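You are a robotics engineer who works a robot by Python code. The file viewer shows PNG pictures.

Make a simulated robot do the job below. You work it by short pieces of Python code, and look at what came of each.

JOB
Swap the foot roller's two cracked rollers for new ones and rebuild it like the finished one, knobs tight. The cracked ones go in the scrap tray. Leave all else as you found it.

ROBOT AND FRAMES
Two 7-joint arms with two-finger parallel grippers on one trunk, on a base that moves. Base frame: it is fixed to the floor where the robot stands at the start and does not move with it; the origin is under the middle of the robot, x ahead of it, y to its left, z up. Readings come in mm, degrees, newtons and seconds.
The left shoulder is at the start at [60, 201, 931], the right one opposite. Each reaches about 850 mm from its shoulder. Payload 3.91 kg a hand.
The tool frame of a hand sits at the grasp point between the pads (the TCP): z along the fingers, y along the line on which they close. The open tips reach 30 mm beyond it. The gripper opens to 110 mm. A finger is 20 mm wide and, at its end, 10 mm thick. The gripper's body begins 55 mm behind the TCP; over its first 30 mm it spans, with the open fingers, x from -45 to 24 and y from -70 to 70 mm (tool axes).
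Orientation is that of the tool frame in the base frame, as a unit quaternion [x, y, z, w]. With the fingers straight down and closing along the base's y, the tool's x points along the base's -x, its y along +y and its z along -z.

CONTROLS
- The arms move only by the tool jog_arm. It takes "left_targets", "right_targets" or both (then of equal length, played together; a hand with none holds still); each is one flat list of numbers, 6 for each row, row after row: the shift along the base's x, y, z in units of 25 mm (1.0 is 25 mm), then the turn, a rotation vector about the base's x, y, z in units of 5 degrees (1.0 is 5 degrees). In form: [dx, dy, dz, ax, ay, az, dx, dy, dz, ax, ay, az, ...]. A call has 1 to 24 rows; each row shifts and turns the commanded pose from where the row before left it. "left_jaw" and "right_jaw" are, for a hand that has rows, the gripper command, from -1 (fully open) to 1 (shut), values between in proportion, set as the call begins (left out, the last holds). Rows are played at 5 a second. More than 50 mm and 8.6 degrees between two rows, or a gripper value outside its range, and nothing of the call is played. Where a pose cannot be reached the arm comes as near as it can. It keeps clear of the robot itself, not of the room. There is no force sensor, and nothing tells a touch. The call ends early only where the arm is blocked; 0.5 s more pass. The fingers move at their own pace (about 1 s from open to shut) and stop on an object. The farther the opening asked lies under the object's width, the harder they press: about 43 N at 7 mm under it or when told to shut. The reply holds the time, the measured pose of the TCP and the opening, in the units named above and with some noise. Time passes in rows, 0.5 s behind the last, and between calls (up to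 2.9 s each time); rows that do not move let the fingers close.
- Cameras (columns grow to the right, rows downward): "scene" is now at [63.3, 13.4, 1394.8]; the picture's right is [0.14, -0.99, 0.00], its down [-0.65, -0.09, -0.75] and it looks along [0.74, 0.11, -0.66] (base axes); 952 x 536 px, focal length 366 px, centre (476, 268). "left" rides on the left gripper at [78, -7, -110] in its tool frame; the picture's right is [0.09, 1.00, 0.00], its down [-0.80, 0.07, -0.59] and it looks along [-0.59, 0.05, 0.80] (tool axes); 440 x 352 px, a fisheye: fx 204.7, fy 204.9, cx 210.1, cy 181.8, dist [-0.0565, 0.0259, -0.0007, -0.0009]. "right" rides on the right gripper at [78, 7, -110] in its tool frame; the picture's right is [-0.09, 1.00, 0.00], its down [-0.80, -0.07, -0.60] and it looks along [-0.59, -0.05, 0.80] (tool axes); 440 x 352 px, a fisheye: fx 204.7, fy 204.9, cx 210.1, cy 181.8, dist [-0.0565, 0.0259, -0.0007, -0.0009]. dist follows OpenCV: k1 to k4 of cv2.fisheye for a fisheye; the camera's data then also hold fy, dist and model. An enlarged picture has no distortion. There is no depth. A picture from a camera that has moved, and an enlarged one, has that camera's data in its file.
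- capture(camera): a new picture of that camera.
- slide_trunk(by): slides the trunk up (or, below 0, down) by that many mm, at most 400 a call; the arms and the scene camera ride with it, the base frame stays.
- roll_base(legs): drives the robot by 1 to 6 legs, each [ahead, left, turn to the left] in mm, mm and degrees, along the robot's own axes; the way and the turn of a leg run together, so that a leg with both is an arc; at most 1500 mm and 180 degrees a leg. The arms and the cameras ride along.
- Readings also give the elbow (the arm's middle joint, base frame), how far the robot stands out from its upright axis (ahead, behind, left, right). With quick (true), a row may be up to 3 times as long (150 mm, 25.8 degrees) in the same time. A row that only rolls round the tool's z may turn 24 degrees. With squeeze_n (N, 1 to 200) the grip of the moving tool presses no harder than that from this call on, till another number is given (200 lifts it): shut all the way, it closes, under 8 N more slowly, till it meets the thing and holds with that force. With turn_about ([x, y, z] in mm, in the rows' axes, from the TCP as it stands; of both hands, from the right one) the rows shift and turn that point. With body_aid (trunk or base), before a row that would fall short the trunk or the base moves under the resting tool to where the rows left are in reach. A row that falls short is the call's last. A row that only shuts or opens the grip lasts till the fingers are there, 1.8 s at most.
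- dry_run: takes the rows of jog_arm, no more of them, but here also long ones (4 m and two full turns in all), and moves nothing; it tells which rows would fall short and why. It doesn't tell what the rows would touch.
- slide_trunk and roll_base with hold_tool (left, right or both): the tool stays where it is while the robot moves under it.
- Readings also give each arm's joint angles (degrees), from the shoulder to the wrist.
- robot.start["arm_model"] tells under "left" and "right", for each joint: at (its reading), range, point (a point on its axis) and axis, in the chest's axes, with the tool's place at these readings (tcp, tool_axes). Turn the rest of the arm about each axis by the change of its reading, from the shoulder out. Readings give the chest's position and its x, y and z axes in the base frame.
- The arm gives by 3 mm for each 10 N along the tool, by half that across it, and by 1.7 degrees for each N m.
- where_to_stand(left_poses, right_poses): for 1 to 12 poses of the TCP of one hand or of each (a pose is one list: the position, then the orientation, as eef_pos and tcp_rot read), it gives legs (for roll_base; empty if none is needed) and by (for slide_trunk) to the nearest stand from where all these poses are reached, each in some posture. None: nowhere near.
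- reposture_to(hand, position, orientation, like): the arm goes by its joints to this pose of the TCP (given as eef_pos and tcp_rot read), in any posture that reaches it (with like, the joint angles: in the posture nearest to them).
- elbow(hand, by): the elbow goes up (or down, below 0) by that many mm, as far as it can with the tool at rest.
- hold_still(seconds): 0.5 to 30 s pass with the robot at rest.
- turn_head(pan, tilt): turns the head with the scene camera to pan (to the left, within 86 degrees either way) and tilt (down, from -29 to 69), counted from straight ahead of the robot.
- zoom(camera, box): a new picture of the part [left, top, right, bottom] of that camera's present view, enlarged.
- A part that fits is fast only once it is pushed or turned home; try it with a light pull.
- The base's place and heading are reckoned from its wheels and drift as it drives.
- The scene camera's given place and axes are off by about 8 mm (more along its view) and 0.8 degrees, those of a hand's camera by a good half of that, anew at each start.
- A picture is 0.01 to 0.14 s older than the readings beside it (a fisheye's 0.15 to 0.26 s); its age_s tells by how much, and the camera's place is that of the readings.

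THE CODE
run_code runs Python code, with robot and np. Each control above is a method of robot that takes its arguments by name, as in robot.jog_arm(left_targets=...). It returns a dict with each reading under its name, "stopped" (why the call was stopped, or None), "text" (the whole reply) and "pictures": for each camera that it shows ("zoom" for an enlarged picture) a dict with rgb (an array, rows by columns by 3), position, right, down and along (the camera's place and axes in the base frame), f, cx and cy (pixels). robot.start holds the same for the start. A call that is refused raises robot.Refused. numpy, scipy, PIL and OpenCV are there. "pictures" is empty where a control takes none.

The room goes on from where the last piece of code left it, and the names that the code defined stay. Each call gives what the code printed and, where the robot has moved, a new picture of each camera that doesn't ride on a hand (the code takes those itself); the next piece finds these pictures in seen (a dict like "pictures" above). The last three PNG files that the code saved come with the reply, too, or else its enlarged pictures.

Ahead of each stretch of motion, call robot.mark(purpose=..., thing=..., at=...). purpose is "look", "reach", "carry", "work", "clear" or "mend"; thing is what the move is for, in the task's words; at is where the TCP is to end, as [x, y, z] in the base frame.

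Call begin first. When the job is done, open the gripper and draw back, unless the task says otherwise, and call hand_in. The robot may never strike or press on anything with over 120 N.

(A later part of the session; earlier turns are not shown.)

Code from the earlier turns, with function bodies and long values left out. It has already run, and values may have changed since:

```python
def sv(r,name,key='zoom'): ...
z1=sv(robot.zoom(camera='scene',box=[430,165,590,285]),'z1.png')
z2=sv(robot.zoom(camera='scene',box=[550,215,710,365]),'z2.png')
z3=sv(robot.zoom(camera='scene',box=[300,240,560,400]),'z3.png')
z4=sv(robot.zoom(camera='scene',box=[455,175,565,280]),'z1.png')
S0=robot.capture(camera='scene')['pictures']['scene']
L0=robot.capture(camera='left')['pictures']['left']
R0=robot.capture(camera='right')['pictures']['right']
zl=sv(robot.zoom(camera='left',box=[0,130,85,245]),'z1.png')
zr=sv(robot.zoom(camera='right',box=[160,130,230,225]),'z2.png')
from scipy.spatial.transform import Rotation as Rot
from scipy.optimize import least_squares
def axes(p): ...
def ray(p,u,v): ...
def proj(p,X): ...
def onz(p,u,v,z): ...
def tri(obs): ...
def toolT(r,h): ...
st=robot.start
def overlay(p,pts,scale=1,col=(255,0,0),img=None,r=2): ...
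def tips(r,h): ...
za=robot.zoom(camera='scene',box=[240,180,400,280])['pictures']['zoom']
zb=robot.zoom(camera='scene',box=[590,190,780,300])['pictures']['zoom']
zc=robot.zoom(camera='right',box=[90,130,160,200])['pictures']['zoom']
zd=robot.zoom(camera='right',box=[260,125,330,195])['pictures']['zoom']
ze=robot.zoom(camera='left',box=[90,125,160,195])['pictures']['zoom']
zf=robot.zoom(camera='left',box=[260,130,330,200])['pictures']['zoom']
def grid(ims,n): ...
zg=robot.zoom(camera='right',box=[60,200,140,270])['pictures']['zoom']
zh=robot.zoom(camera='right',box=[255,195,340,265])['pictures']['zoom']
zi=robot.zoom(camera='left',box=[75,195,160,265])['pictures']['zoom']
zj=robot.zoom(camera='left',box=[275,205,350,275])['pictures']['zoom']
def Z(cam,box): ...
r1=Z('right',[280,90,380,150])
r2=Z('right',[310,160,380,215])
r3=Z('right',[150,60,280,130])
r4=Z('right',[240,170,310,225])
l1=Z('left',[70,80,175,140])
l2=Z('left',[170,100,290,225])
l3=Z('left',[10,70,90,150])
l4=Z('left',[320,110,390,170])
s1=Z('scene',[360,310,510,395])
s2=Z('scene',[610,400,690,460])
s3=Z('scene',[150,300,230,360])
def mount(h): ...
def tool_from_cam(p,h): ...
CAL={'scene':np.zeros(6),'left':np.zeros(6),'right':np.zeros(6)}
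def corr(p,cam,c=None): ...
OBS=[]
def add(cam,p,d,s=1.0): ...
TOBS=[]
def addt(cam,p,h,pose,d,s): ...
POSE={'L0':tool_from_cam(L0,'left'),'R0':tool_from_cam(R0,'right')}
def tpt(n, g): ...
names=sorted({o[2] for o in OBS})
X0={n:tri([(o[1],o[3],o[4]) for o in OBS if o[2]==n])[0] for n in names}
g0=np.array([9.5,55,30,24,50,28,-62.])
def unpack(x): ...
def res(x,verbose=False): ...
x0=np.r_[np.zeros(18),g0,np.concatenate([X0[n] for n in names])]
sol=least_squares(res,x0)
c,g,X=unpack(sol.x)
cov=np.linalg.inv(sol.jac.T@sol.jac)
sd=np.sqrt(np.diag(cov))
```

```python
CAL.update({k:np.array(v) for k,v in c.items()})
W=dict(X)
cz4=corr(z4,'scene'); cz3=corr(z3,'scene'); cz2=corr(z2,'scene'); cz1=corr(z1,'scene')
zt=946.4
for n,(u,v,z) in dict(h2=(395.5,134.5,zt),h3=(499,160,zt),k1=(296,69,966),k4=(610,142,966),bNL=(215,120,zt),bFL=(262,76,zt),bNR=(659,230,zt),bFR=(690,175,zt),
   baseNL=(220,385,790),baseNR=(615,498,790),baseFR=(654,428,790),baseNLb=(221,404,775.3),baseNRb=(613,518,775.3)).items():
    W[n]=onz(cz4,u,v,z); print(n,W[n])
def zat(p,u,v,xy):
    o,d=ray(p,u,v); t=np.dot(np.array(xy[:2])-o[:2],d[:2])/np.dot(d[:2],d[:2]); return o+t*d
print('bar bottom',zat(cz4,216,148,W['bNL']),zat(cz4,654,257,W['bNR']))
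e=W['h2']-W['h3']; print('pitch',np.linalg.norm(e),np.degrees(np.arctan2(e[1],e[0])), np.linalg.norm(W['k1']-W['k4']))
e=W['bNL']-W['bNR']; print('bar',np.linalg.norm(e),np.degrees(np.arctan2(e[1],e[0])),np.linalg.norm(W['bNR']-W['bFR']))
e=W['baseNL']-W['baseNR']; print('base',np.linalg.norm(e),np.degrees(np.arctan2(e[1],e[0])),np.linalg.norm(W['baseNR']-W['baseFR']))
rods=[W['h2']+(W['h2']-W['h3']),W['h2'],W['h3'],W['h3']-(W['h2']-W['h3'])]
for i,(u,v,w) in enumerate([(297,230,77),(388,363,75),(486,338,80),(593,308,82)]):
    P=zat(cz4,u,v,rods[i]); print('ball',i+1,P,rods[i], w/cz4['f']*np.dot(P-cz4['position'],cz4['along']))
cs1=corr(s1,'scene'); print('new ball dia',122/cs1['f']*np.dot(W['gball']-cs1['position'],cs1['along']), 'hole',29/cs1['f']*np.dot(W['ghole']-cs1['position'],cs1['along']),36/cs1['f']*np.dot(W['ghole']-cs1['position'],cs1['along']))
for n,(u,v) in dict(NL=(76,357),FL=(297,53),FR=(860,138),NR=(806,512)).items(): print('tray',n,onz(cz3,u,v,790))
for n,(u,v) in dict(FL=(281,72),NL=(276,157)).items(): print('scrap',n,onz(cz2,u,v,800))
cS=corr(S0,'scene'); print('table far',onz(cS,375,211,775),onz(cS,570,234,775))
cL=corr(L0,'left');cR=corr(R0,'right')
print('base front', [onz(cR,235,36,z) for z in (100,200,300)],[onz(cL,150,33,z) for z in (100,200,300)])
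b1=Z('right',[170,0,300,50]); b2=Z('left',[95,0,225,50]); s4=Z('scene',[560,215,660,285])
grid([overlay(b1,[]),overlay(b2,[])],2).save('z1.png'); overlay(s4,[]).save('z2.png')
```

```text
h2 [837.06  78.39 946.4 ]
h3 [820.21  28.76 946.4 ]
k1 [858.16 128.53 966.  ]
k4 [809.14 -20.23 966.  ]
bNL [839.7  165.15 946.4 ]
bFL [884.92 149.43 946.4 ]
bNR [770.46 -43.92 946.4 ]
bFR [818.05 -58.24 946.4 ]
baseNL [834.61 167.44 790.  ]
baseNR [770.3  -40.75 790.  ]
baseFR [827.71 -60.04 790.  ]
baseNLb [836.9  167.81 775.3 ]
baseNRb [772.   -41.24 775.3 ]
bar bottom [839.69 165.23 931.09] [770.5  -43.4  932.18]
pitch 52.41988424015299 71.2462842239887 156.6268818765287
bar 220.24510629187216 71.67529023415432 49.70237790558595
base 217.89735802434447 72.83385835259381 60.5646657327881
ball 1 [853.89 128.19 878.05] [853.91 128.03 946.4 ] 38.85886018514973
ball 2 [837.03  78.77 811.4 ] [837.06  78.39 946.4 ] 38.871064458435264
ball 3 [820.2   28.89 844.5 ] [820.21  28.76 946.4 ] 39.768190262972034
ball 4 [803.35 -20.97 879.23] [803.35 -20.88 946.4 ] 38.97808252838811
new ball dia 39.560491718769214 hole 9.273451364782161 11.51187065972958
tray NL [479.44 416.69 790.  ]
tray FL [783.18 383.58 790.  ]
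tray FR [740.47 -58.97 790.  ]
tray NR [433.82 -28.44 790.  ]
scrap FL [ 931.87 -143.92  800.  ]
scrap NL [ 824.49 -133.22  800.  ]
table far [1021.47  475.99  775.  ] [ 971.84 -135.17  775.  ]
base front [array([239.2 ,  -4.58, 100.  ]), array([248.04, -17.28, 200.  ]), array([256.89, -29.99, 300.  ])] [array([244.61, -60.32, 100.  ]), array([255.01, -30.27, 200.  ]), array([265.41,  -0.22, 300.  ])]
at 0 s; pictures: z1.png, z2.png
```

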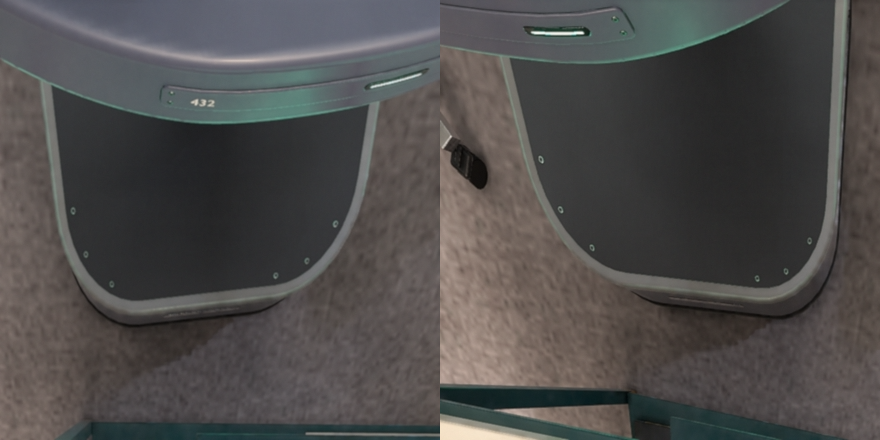

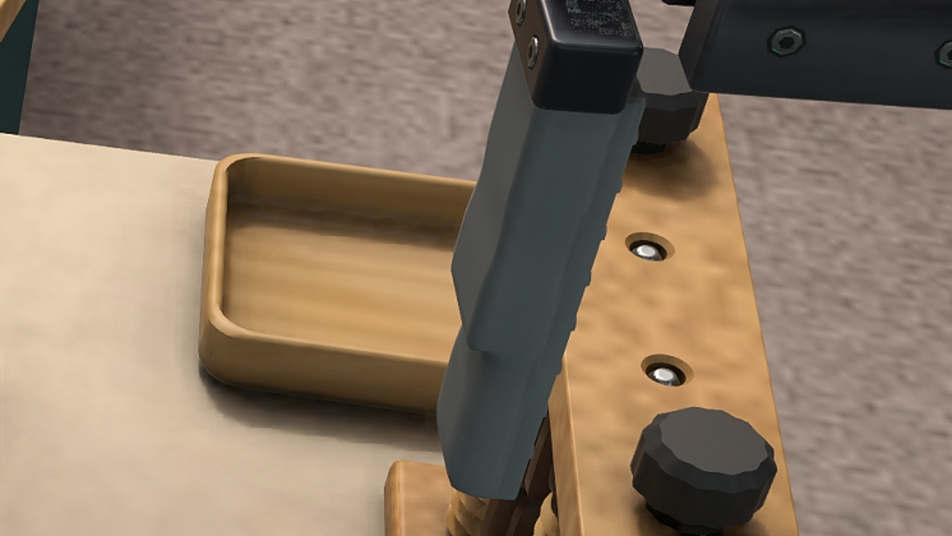

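```python
cb1=corr(b1,'right');cb2=corr(b2,'left')
for a,b in [((73,211),(101,159.5)),((86,254.5),(120.5,210)),((112,284),(152,247.5)),((276,275.5),(317,278)),((307,261),(346,271.5)),((335,224),(369.5,241))]:
    print(tri([(cb1,*a),(cb2,*b)]))
zb_=tri([(cb1,112,284),(cb2,152,247.5)])[0][2]
print('outline top',[onz(cb1,u,v,zb_)[:2] for u,v in [(42,85),(58,220),(75,275),(100,305),(130,314),(200,309),(285,298),(330,265),(358,215),(378,105)]])
print('outline low',[onz(cb1,u,v,60)[:2] for u,v in [(130,326),(200,321)]],[onz(cb2,u,v,60)[:2] for u,v in [(240,306),(340,317),(385,285),(401,225)]])
q=Rot.from_matrix(np.diag([-1,1,-1.])).as_quat().tolist()
for h in('left','right'):
    r=robot.where_to_stand(**{h+'_poses':[[854,128,980]+q,[803,-21,980]+q]}); print(h,r['text'])
s5=Z('scene',[170,320,680,536]); overlay(s5,[]).save('z1.png')
b3=Z('right',[160,50,330,110]); b4=Z('left',[100,50,320,120]); grid([overlay(b3,[],2),overlay(b4,[],2)],2).save('z2.png')
```

```text
(array([ 114.21, -207.65,  253.84]), array([0.56, 0.56]))
(array([ 163.14, -194.42,  255.34]), array([0.32, 0.32]))
(array([ 200.5 , -156.61,  254.96]), array([0.55, 0.55]))
(array([213.78, 111.82, 255.83]), array([0.95, 0.95]))
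(array([201.27, 160.34, 253.8 ]), array([0.55, 0.55]))
(array([163.12, 198.08, 252.02]), array([0.64, 0.64]))
outline top [array([  -4.52, -231.25]), array([ 122.31, -232.3 ]), array([ 185.16, -215.74]), array([ 224.73, -179.54]), array([ 240.44, -130.14]), array([244.58, -11.58]), array([243.36, 130.14]), array([209.93, 197.83]), array([157.7 , 230.56]), array([ 53.19, 234.62])]
outline low [array([ 239.12, -127.92]), array([244.05,  15.94])] [array([237.65, -84.04]), array([237.01, 125.75]), array([180.91, 218.03]), array([ 96.63, 243.45])]
left legs: [[75.0, 0.0, 0.0], [0.0, 0.0, -60.0]]
by: 200.0
right legs: [[75.0, 75.0, 0.0], [0.0, 0.0, 60.0]]
by: 200.0
at 0 s; pictures: scene, z1.png, z2.png
```

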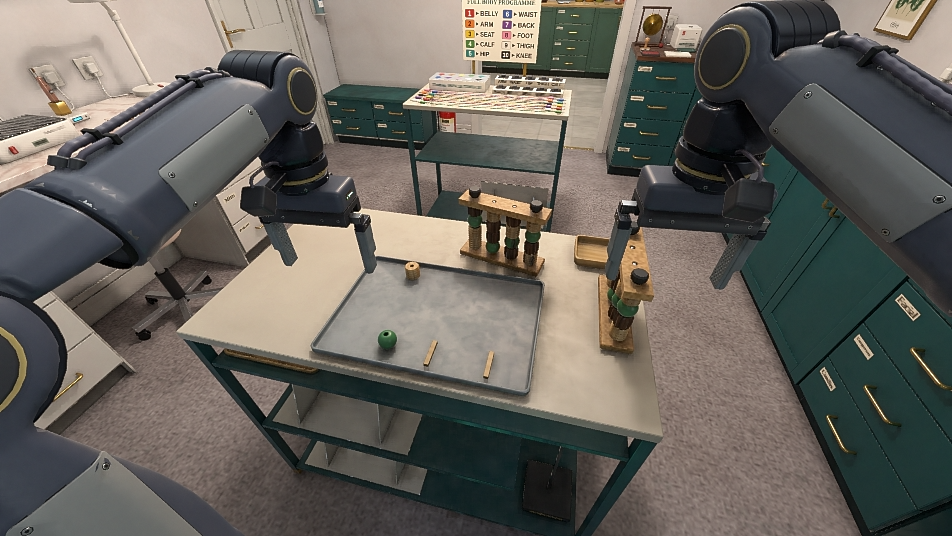

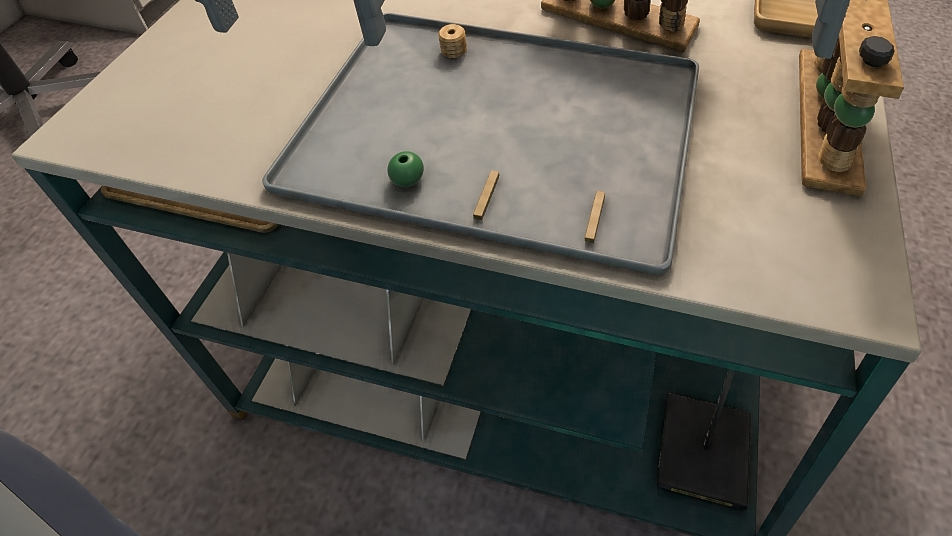

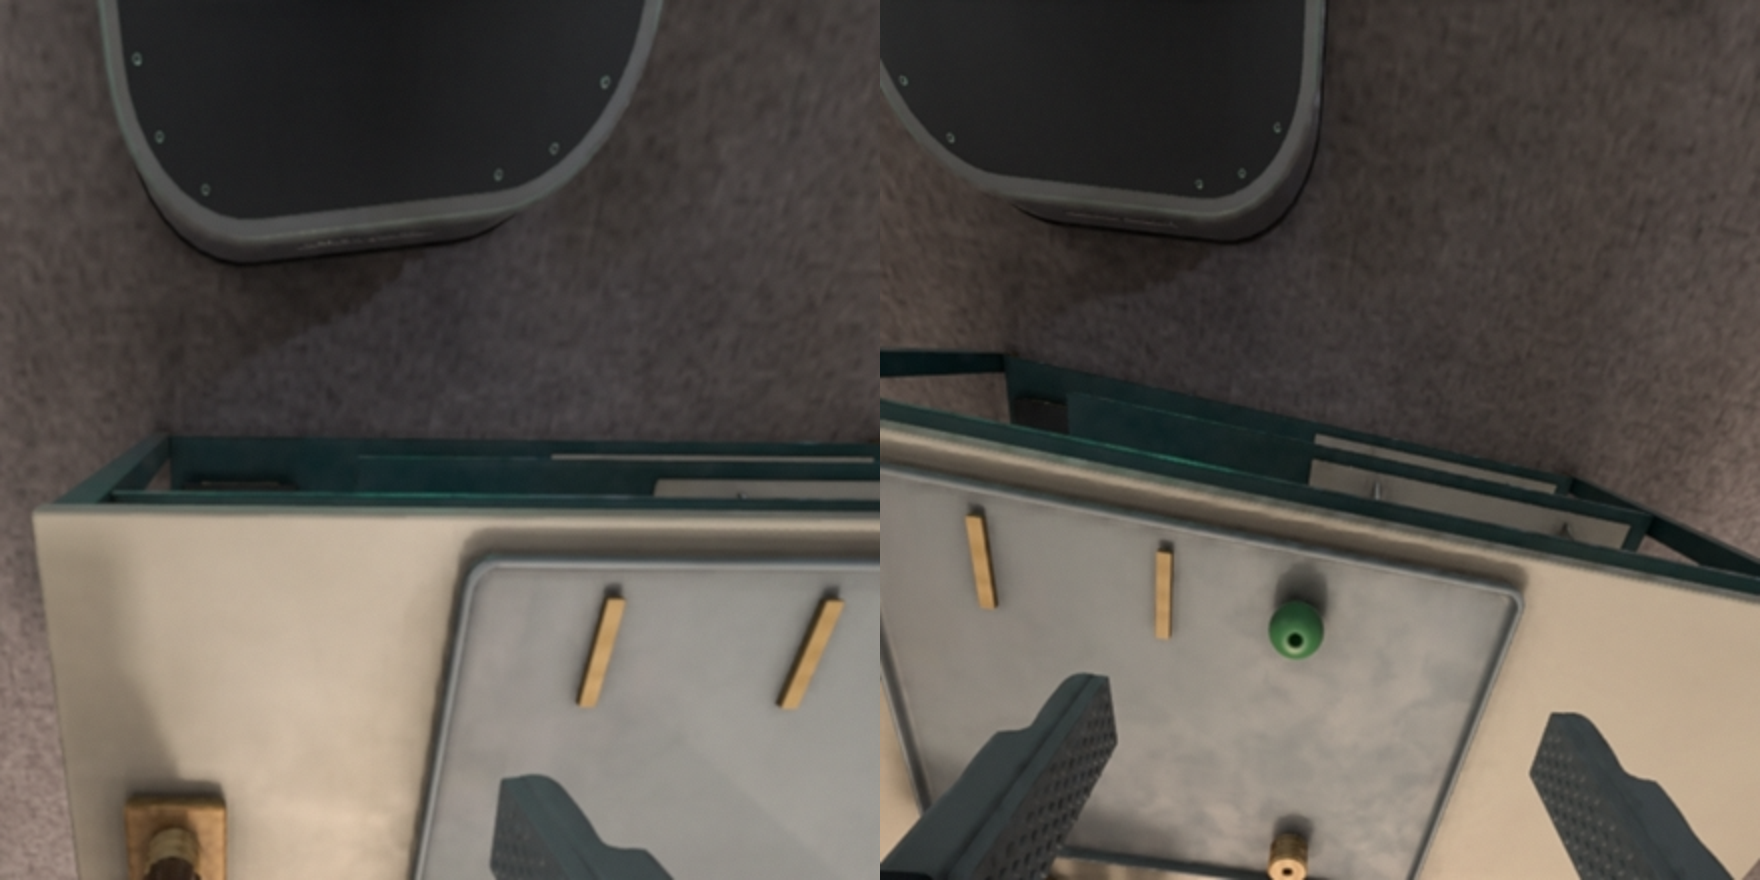

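```python
def onplane(p,u,v,P,R,ax,val):
    o,d=ray(p,u,v); o=R.T@(o-P); d=R.T@d; return o+d*(val-o[ax])/d[ax]
P,R=POSE['R0']
for xv in (10,7,4):
    print('x',xv,[onplane(corr(zd,'right'),u,v,P,R,0,xv)[1:].round(1).tolist() for u,v in [(98,143),(122,139),(145,138),(163,143),(195,183),(226,224),(245,230),(280,232),(312,272),(345,318),(440,408)]])
    print('x',xv,[onplane(corr(zb,'scene'),u,v,P,R,0,xv)[1:].round(1).tolist() for u,v in [(621,481),(665,482),(690,445),(712,402),(745,394),(778,340),(832,248)]])
czb=corr(zb,'scene')
print('cam housing',[ (n,[onplane(czb,u,v,P,R,0,xv).round(0).tolist() for xv in (85,95,105)]) for n,(u,v) in dict(a=(660,132),b=(805,156),c=(895,105),d=(672,5)).items()])
print('rail',[onplane(czb,u,v,P,R,0,24).round(0).tolist() for u,v in [(240,180),(820,220),(278,92),(865,135)]])
s6=Z('scene',[600,0,860,300]); s7=Z('scene',[200,40,400,280])
def box(lo,hi): return [np.array([x,y,z]) for x in(lo[0],hi[0]) for y in(lo[1],hi[1]) for z in(lo[2],hi[2])]
pts=[P+R@q for q in box((-45,-70,-85),(24,70,-55))+[np.array([78,7,-110.]),np.array([0,0,-205.]),np.array([0,0,-135.])]]
overlay(corr(s6,'scene'),pts,1.5).save('z1.png')
P,R=POSE['L0']; pts=[P+R@q for q in box((-45,-70,-85),(24,70,-55))+[np.array([78,-7,-110.]),np.array([0,0,-205.]),np.array([0,0,-135.])]]
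overlay(corr(s7,'scene'),pts,1.5).save('z2.png')
```

```text
x 10 [[55.1, 28.1], [58.8, 28.7], [62.0, 28.4], [63.9, 26.4], [63.9, 13.8], [63.7, 2.7], [65.3, 1.0], [69.0, -0.1], [68.7, -9.2], [68.0, -18.4], [69.6, -33.4]]
x 10 [[-55.1, 29.1], [-64.5, 28.2], [-65.1, 16.3], [-64.3, 3.3], [-70.0, 0.2], [-69.9, -15.4], [-69.4, -40.2]]
x 7 [[57.2, 34.2], [61.0, 34.9], [64.4, 34.6], [66.4, 32.4], [66.4, 19.2], [66.2, 7.6], [67.8, 5.8], [71.8, 4.7], [71.4, -4.9], [70.7, -14.4], [72.3, -30.2]]
x 7 [[-57.2, 31.7], [-66.6, 30.8], [-67.2, 18.8], [-66.4, 5.6], [-72.1, 2.6], [-72.1, -13.2], [-71.6, -38.3]]
x 4 [[59.3, 40.3], [63.3, 41.0], [66.8, 40.7], [68.8, 38.4], [68.8, 24.7], [68.6, 12.6], [70.4, 10.7], [74.5, 9.5], [74.1, -0.5], [73.4, -10.4], [75.1, -26.9]]
x 4 [[-59.2, 34.3], [-68.8, 33.4], [-69.3, 21.3], [-68.5, 8.0], [-74.3, 4.9], [-74.2, -11.0], [-73.8, -36.3]]
cam housing [('a', [[85.0, 19.0, -109.0], [95.0, 25.0, -115.0], [105.0, 31.0, -121.0]]), ('b', [[85.0, -4.0, -107.0], [95.0, 3.0, -113.0], [105.0, 10.0, -119.0]]), ('c', [[85.0, -12.0, -117.0], [95.0, -5.0, -122.0], [105.0, 2.0, -128.0]]), ('d', [[85.0, 26.0, -131.0], [95.0, 32.0, -136.0], [105.0, 37.0, -141.0]])]
rail [[24.0, 57.0, -56.0], [24.0, -54.0, -56.0], [24.0, 55.0, -77.0], [24.0, -53.0, -76.0]]
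at 0 s; pictures: z1.png, z2.png
```

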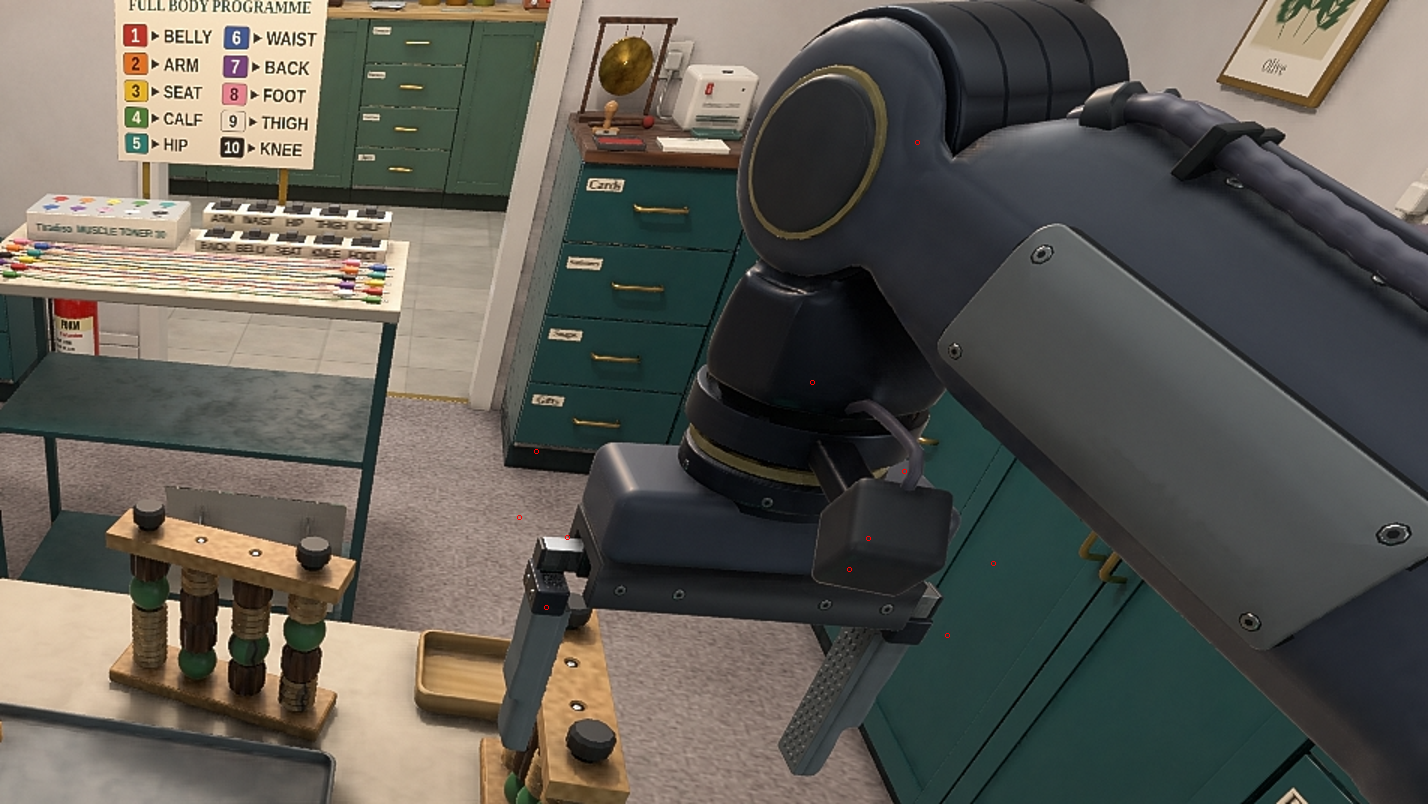

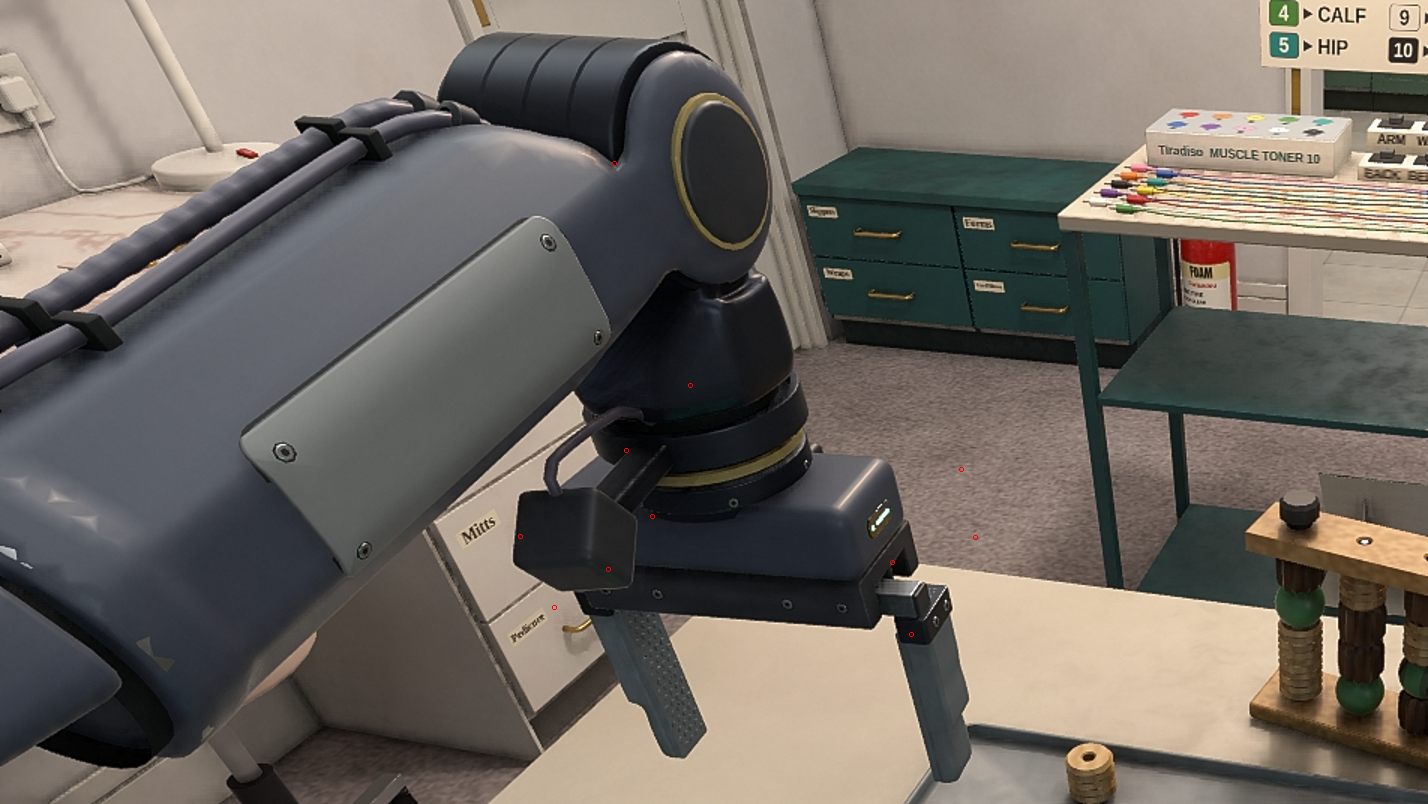

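```python
AM=robot.start['arm_model']
def fk(h,q,chest):
    m=AM[h]; R=np.eye(3); t=np.zeros(3); pts=[];axs=[]
    for i in range(7):
        a=np.array(m['axis'][i]); a=a/np.linalg.norm(a); p=np.array(m['point'][i])
        pts.append(R@p+t); axs.append(R@a)
        Ri=Rot.from_rotvec(a*np.radians(q[i]-m['at'][i])).as_matrix()
        t=R@(p-Ri@p)+t; R=R@Ri
    T=R@np.array(m['tcp'])+t; A=R@np.array(m['tool_axes']).T
    cp,cR=chest
    return cp+cR@T,cR@A,np.array([cp+cR@p for p in pts]),np.array([cR@a for a in axs])
def chest_of(r): return np.array(r['chest position'],float),np.array(r['chest axes'],float).T
def chest_at(x,y,hd,dz): return np.array([x,y,931.+dz]),Rot.from_euler('z',hd,degrees=True).as_matrix()
def ik(h,P,R,q0,chest,iters=100,qpref=None,w=0.0):
    q=np.array(q0,float); lim=np.array(AM[h]['range'])
    for it in range(iters):
        T,A,pts,axs=fk(h,q,chest)
        e=np.r_[P-T,200*Rot.from_matrix(R@A.T).as_rotvec()]
        J=np.vstack([np.cross(axs,T-pts).T,200*axs.T])
        Ji=J.T@np.linalg.inv(J@J.T+25*np.eye(6))
        dq=np.degrees(Ji@e)
        if qpref is not None: dq+=w*(np.eye(7)-Ji@J)@(np.array(qpref)-q)
        n=np.abs(dq).max(); 
        if n>10: dq*=10/n
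        q=np.clip(q+dq,lim[:,0],lim[:,1])
        if n<0.01: break
    T,A,pts,axs=fk(h,q,chest)
    return q,np.linalg.norm(P-T),np.degrees(np.linalg.norm(Rot.from_matrix(R@A.T).as_rotvec())),pts
def Rz(a): return Rot.from_euler('z',a,degrees=True).as_matrix()
RD=np.diag([-1.,1,-1])
def Rdown(a): return Rz(a)@RD          # a=0: camera toward -x
def Rfront(yaw,pitch,top=True):
    c,s=np.cos(np.radians(pitch)),np.sin(np.radians(pitch))
    z=np.array([c,0,-s]); x=np.array([s,0,c])*(1 if top else -1)
    return Rz(yaw)@np.c_[x,np.cross(z,x),z]
print(fk('left',st['left_joint angles'],chest_of(st))[0])
r=robot.dry_run(left_targets=[6,-4,0,0,0,-10]); print(r['text']); print(r.keys())
r=robot.dry_run(left_targets=[6,-4,-4,0,0,-18, 0,0,0,0,0,-18,0,0,0,0,-12,0]); print(r['text'])
r=robot.dry_run(left_targets=[6,-4,-4,0,0,18, 0,0,0,0,0,18,0,0,0,0,-12,0]); print(r['text'])
```

```text
[ 432.1   275.03 1092.37]
every row is in reach
dict_keys(['stopped', 'text', 'every row is in reach', 'pictures'])
every row is in reach
every row is in reach
at 0 s; pictures: scene
```

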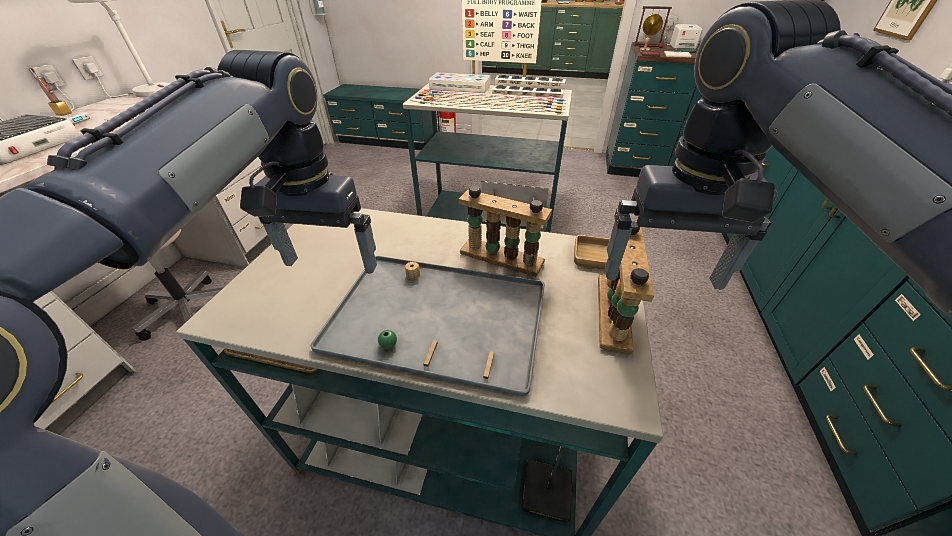

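```python
def elbow_at(h,P,R,chest,sw):
    cp,cR=chest; S=cp+cR@np.array(AM[h]['point'][1]); Wr=P-205*R[:,2]
    d=np.linalg.norm(Wr-S); a,b=338.,312.
    if d>a+b-0.5: return None,d
    n=(Wr-S)/d; x=(a*a-b*b+d*d)/(2*d); r=np.sqrt(a*a-x*x)
    up=np.array([0,0,1.])-n*n[2]; up/=np.linalg.norm(up); out=np.cross(up,n)*(1 if h=='left' else -1)
    return S+x*n+r*(np.cos(np.radians(sw))*up+np.sin(np.radians(sw))*out),d
def ik_sw(h,P,R,chest,sw,q0):
    E,d=elbow_at(h,P,R,chest,sw)
    if E is None: return None,d,None
    def f(q):
        T,A,pts,_=fk(h,q,chest); return np.r_[T-P,200*Rot.from_matrix(R@A.T).as_rotvec(),0.3*(pts[3]-E)]
    s=least_squares(f,q0,method='lm',max_nfev=400); q=(s.x+180)%360-180
    return q,d,E
def swivel(h,r):
    cp,cR=chest_of(r); S=cp+cR@np.array(AM[h]['point'][1]); P,R=toolT(r,h); Wr=P-205*R[:,2]
    n=(Wr-S)/np.linalg.norm(Wr-S); up=np.array([0,0,1.])-n*n[2]; up/=np.linalg.norm(up); out=np.cross(up,n)*(1 if h=='left' else -1)
    e=np.array(r[h+'_elbow'])-S; return np.degrees(np.arctan2(e@out,e@up))
print('start swivel',swivel('left',st),swivel('right',st))
ch=chest_at(135,-13,-15,200)
def tcp_for(C,R,d=22): return np.array(C,float)-R[:,2]*d
RF=Rfront(-18.4,30)
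poses={'knob1':(np.array([854,128,980.]),Rdown(0)),'knob4':(np.array([803,-21,980.]),Rdown(0)),
 'bar(-108)':(np.array([829,54,964.]),Rdown(-108.4)),'bar(72)':(np.array([829,54,964.]),Rdown(71.6)),
 'rest(-96)':(np.array([493,110,822.]),Rdown(-95.6)),'rest(84)':(np.array([493,110,822.]),Rdown(84.4)),
 'r4 low':(tcp_for([803,-21,811],RF),RF),'r4 high':(tcp_for([803,-21,990],RF),RF),
 'store a':(tcp_for([670,90,800],RF),RF),'store b':(tcp_for([660,330,800],RF),RF),
 'newgreen':(tcp_for([509,262,801],Rfront(-60,30)),Rfront(-60,30)),'newrib':(tcp_for([723,267,801],RF),RF),
 'scrap':(tcp_for([875,-195,805],Rfront(-32,55)),Rfront(-32,55))}
for n,(P,R) in poses.items():
    for sw in (20,50,80):
        q,d,E=ik_sw('left',P,R,ch,sw,[-8,40,-40,70,-20,60,0])
        print(n,sw,round(d),None if q is None else q.round(0),None if E is None else E.round(0))
```

```text
start swivel 28.171458289985736 31.72706314624406
knob1 20 614 [  9.  63.   0.  38. -21.  76.  10.] [ 556.  183. 1259.]
knob1 50 614 [ 19.  66.  33.  38. -50.  82.  19.] [ 562.  228. 1228.]
knob1 80 614 [ 26.  73.  64.  38. -79.  91.  23.] [ 567.  251. 1178.]
knob4 20 592 [ -5.  63.  -0.  49. -21.  71.  27.] [ 541.  115. 1285.]
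knob4 50 592 [  7.  66.  33.  49. -51.  79.  38.] [ 562.  168. 1245.]
knob4 80 592 [ 16.  75.  63.  49. -79.  90.  43.] [ 577.  194. 1183.]
bar(-108) 20 597 [  3.  63.  -0.  47. -21.  71. -89.] [ 551.  152. 1271.]
bar(-108) 50 597 [ 15.  66.  33.  47. -51.  78. -79.] [ 564.  205. 1233.]
bar(-108) 80 597 [ 23.  75.  63.  47. -79.  89. -74.] [ 573.  232. 1173.]
bar(72) 20 597 [  3.  63.  -0.  47. -21.  71.  91.] [ 551.  152. 1271.]
bar(72) 50 597 [ 15.  66.  33.  47. -51.  78. 101.] [ 564.  205. 1233.]
bar(72) 80 597 [ 23.  75.  63.  47. -79.  89. 106.] [ 573.  232. 1173.]
rest(-96) 20 276 [   9.   50.   -2.  130. -100.   19.   10.] [ 520.  207. 1322.]
rest(-96) 50 276 [  40.   57.   32.  130. -102.   46.   -0.] [ 515.  335. 1242.]
rest(-96) 80 276 [  60.   75.   56.  130. -108.   74.   -8.] [ 478.  409. 1115.]
rest(84) 20 276 [   9.   50.   -2.  130. -100.   19. -170.] [ 520.  207. 1322.]
rest(84) 50 276 [  40.   57.   32.  130. -102.   46.  180.] [ 515.  335. 1242.]
rest(84) 80 276 [  60.   75.   56.  130. -108.   74.  172.] [ 478.  409. 1115.]
r4 low 20 444 [   5.   73.   -2.   94. -179.   47.  -21.] [ 570.  142. 1216.]
r4 low 50 444 [ 26.  77.  25.  94.   2. -48. 128.] [ 571.  248. 1154.]
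r4 low 80 444 [ 43.  89.  48.  94.   3. -49.  98.] [ 538.  313. 1055.]
r4 high 20 394 [ -2.  45.  -0. 105.  17. -32. 148.] [ 495.  175. 1358.]
r4 high 50 394 [ 27.  53.  38. 105.  30. -43. 110.] [ 524.  280. 1281.]
r4 high 80 394 [ 42.  71.  66. 105.  32. -55.  82.] [ 534.  337. 1161.]
store a 20 324 [ 23.  69.  -4. 120. 163.  71. -22.] [ 565.  243. 1200.]
store a 50 324 [ 49.  73.  22. 120. -19. -63. 130.] [ 517.  366. 1139.]
store a 80 324 [ 70.  87.  42. 120. -16. -54. 100.] [ 432.  432. 1041.]
store b 20 389 [ 73.  57.  11. 107. -69. -45. 171.] [ 407.  451. 1213.]
store b 50 389 [ 96.  67.  41. 107. -73. -21. 156.] [ 299.  499. 1149.]
store b 80 389 [110.  86.  64. 107.  40.  -5.  25.] [ 210.  492. 1048.]
newgreen 20 382 [ -91.  -56. -164.  108. -136.  -46. -169.] [ 335.  481. 1213.]
newgreen 50 382 [ -69.  -68. -134.  108.    0.   36.   47.] [ 218.  503. 1149.]
newgreen 80 382 [ -56.  -88. -112.  108.  -44.   45.   83.] [ 132.  474. 1048.]
newrib 20 399 [ 55.  59.   5. 104. 128.  46. -12.] [ 477.  396. 1213.]
newrib 50 399 [ 79.  67.  36. 104. -47. -27. 142.] [ 388.  471. 1150.]
newrib 80 399 [ 94.  84.  60. 104.  -2. -15.  76.] [ 304.  488. 1049.]
scrap 20 614 [  -9.   89.  180.  -39.  149.   23. -169.] [ 554.   34. 1156.]
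scrap 50 614 [   0.   91. -152.  -39.  109.   31. -155.] [ 570.   77. 1125.]
scrap 80 614 [   7.   98. -124.  -39.   79.   41. -154.] [ 571.  104. 1076.]
at 0 s; pictures: none, as the robot has not moved
```

```python
cb3=corr(b3,'right');cb4=corr(b4,'left');cs5=corr(s5,'scene')
nT=np.array([np.cos(np.radians(-5.6)),np.sin(np.radians(-5.6)),0])
for lab,ob in dict(leg=[(cb3,163/2,434/2),(cb4,125/2,352/2)],plate_low=[(cb3,552/2,455/2),(cb4,(1316-880)/2,436/2),(cs5,466,458)],plate_mid=[(cb3,657/2,480/2),(cb4,(1313-880)/2,461/2),(cs5,443,385)]).items():
    Xp,e=tri(ob); print(lab,Xp,e,Xp@nT)
for z in (50,100,150,200): print(z,[round(onz(cb3,u/2,v/2,z)@nT) for u,v in[(300,437),(600,440),(860,442)]],[round(onz(cs5,u,v,z)@nT) for u,v in[(250,413),(460,470),(700,530)]])
print('chest front',tri([(cb1,395,82),(cb2,118,32)]))
```

```text
leg [ 394.36 -239.87   28.08] [1.15 1.15] 415.88147580409264
plate_low [461.47 262.21  61.98] [0.2  0.5  0.31] 433.6766688207107
plate_mid [460.48 262.69 364.19] [0.18 0.76 0.81] 432.6507604901002
50 [418, 417, 416] [415, 417, 425]
100 [415, 415, 414] [402, 404, 412]
150 [412, 412, 411] [389, 391, 399]
200 [409, 409, 408] [376, 377, 385]
chest front (array([180.22,  61.25, 723.6 ]), array([0.32, 0.32]))
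at 0 s; pictures: none, as the robot has not moved
```

```python
LOG=[]
def show(r):
    LOG.append({k:v for k,v in r.items() if k not in('pictures',)})
    global last; last=r
    print(r['text'])
robot.mark(purpose='reach',thing='foot roller',at=[620,140,1090])
r=robot.roll_base(legs=[[127,0,-15]]); show(r)
```

```text
t: 5.8
left_eef_pos: [608.3, 145.4, 1091.5]
left_tcp_rot: [0.124, 0.992, 0.0, -0.001]
left_finger_gap: 110.1
left_joint angles: [-8.1, 11.4, 0.4, 71.6, -20.2, 99.6, 5.6]
left_elbow: [320.9, 251.3, 1244.6]
right_eef_pos: [483.0, -272.2, 1133.7]
right_tcp_rot: [0.124, 0.992, 0.0, -0.001]
right_finger_gap: 110.1
right_joint angles: [-19.3, 15.2, 10.3, 67.0, -21.0, 107.3, 24.8]
right_elbow: [187.6, -325.5, 1246.4]
trunk travel left (down, up): [-375.0, 215.0]
robot x, y, heading: [120.7, -11.7, -14.2]
stands out: [479.0, 287.0, 372.0, 363.0]
chest position: [121.2, -15.5, 931.4]
chest axes: [[0.9689, -0.2473, -0.0015], [0.2473, 0.9689, -0.0002], [0.0015, -0.0002, 1.0]]
head pan, tilt: [8.2, 41.3]
stopped in leg 1: the robot was blocked (the scanner: something stands in the base's way); the commanded pose is now the measured one
at 6 s; pictures: scene
```

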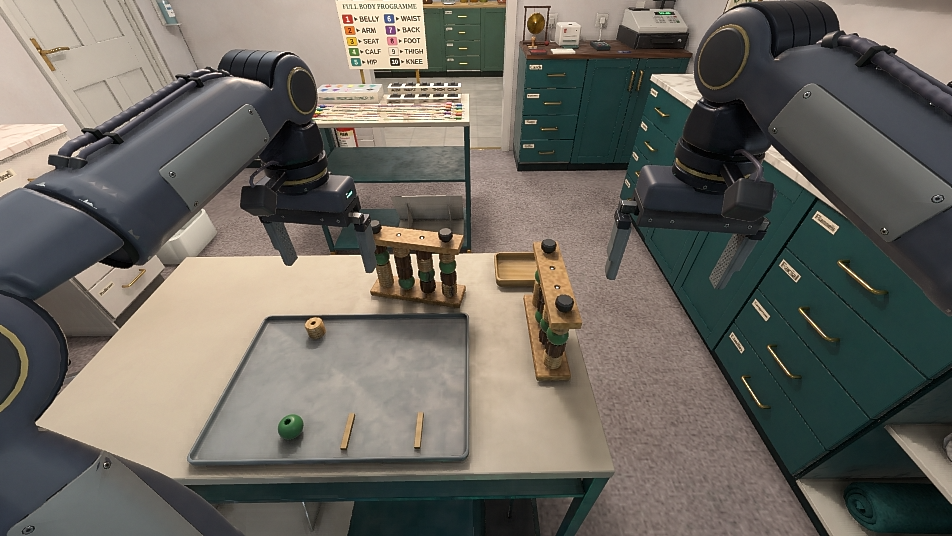

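```python
r_st1=last
def cap(cam): return robot.capture(camera=cam)['pictures'][cam]
S1=cap('scene');L1=cap('left');R1=cap('right')
for h,p in(('left',L1),('right',R1)):
    P,R=tool_from_cam(p,h); print(h,P,last[h+'_eef_pos'],fk(h,last[h+'_joint angles'],chest_of(last))[0])
def Zat(cam,X,half,base=None):
    b=base or cap(cam); u,v=proj(corr(b,cam),X)[0]
    hv=half*536/952 if cam=='scene' else half
    H,Wd=b['rgb'].shape[:2]
    return Z(cam,[max(u-half,0),max(v-hv,0),min(u+half,Wd),min(v+hv,H)])
t1=Zat('scene',[829,54,880],85); t2=Zat('scene',[760,-200,860],130)
overlay(t1,[]).save('z1.png'); overlay(t2,[]).save('z2.png')
grid([overlay(L1,[],2),overlay(R1,[],2)],2).save('z3.png')
```

```text
left [ 609.43  144.86 1090.9 ] [608.3, 145.4, 1091.5] [ 606.64  145.54 1092.49]
right [ 482.17 -273.08 1135.04] [483.0, -272.2, 1133.7] [ 480.86 -273.41 1135.13]
at 6 s; pictures: z1.png, z2.png, z3.png
```

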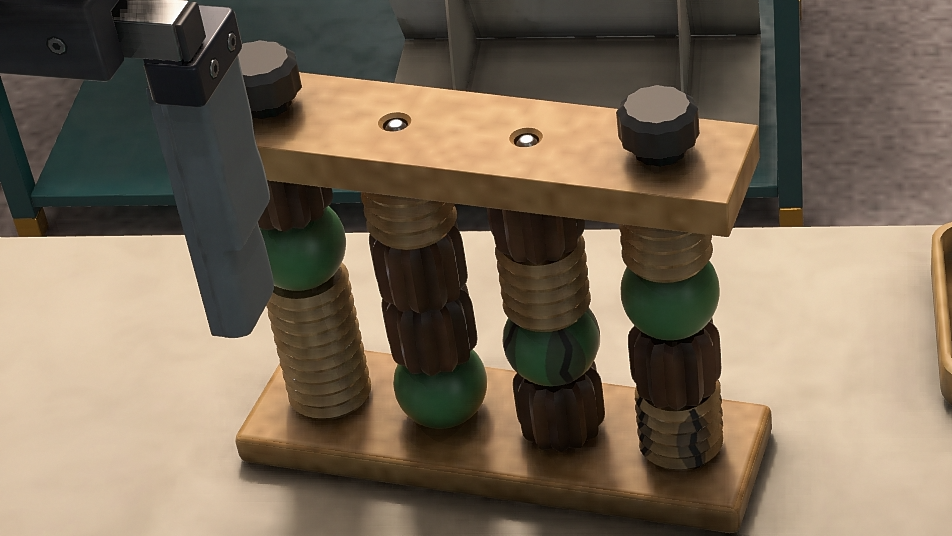

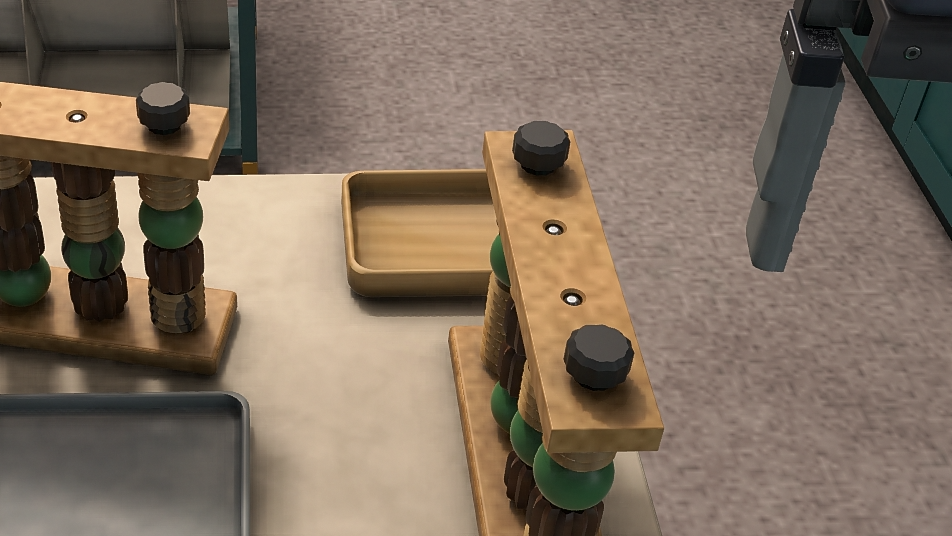

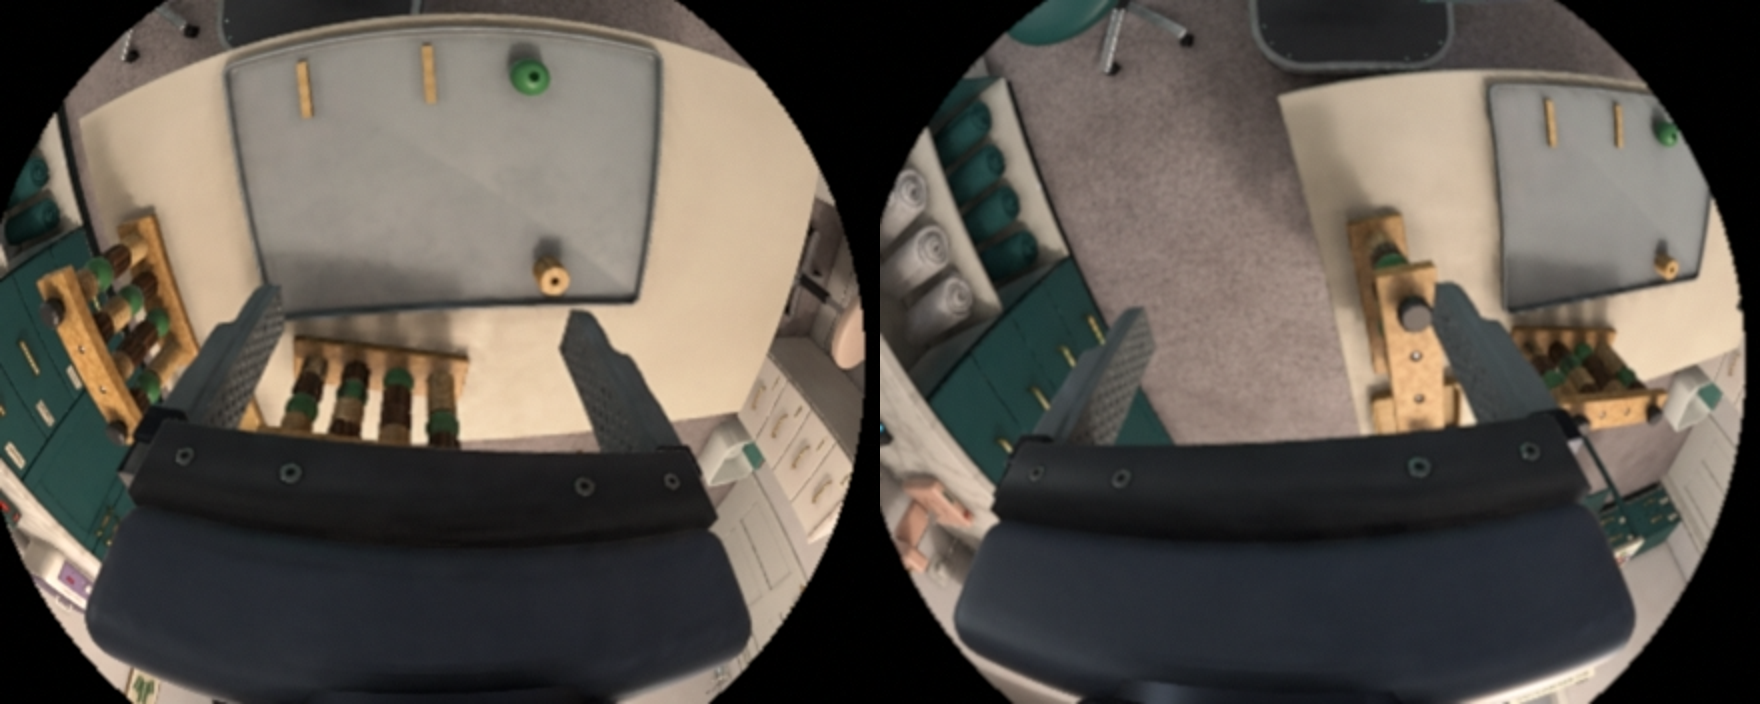

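```python
print(np.linalg.norm(L0['position']-R0['position']),np.linalg.norm(L1['position']-R1['position']),np.linalg.norm(L0['position']-S0['position']),np.linalg.norm(L1['position']-S1['position']))
print(L0['position'][2],L1['position'][2],R0['position'][2],R1['position'][2],S0['position'][2],S1['position'][2])
u1=Z('left',[140,160,240,228]); u2=Z('left',[140,10,290,70]); u3=Z('left',[250,110,305,160]); u4=Z('right',[310,155,400,220])
u5=Z('right',[235,120,300,215]); u6=Z('right',[325,40,410,90])
grid([overlay(z,[]) for z in (u1,u2,u3,u4,u5,u6)],3).save('z1.png')
t3=Z('scene',[270,310,440,460]); overlay(t3,[]).save('z2.png')
```

```text
424.943996310102 425.0948835260195 435.6021694160854 434.9465024574862
1200.7 1201.1 1244.1 1245.0 1394.8 1394.8
at 6 s; pictures: z1.png, z2.png
```

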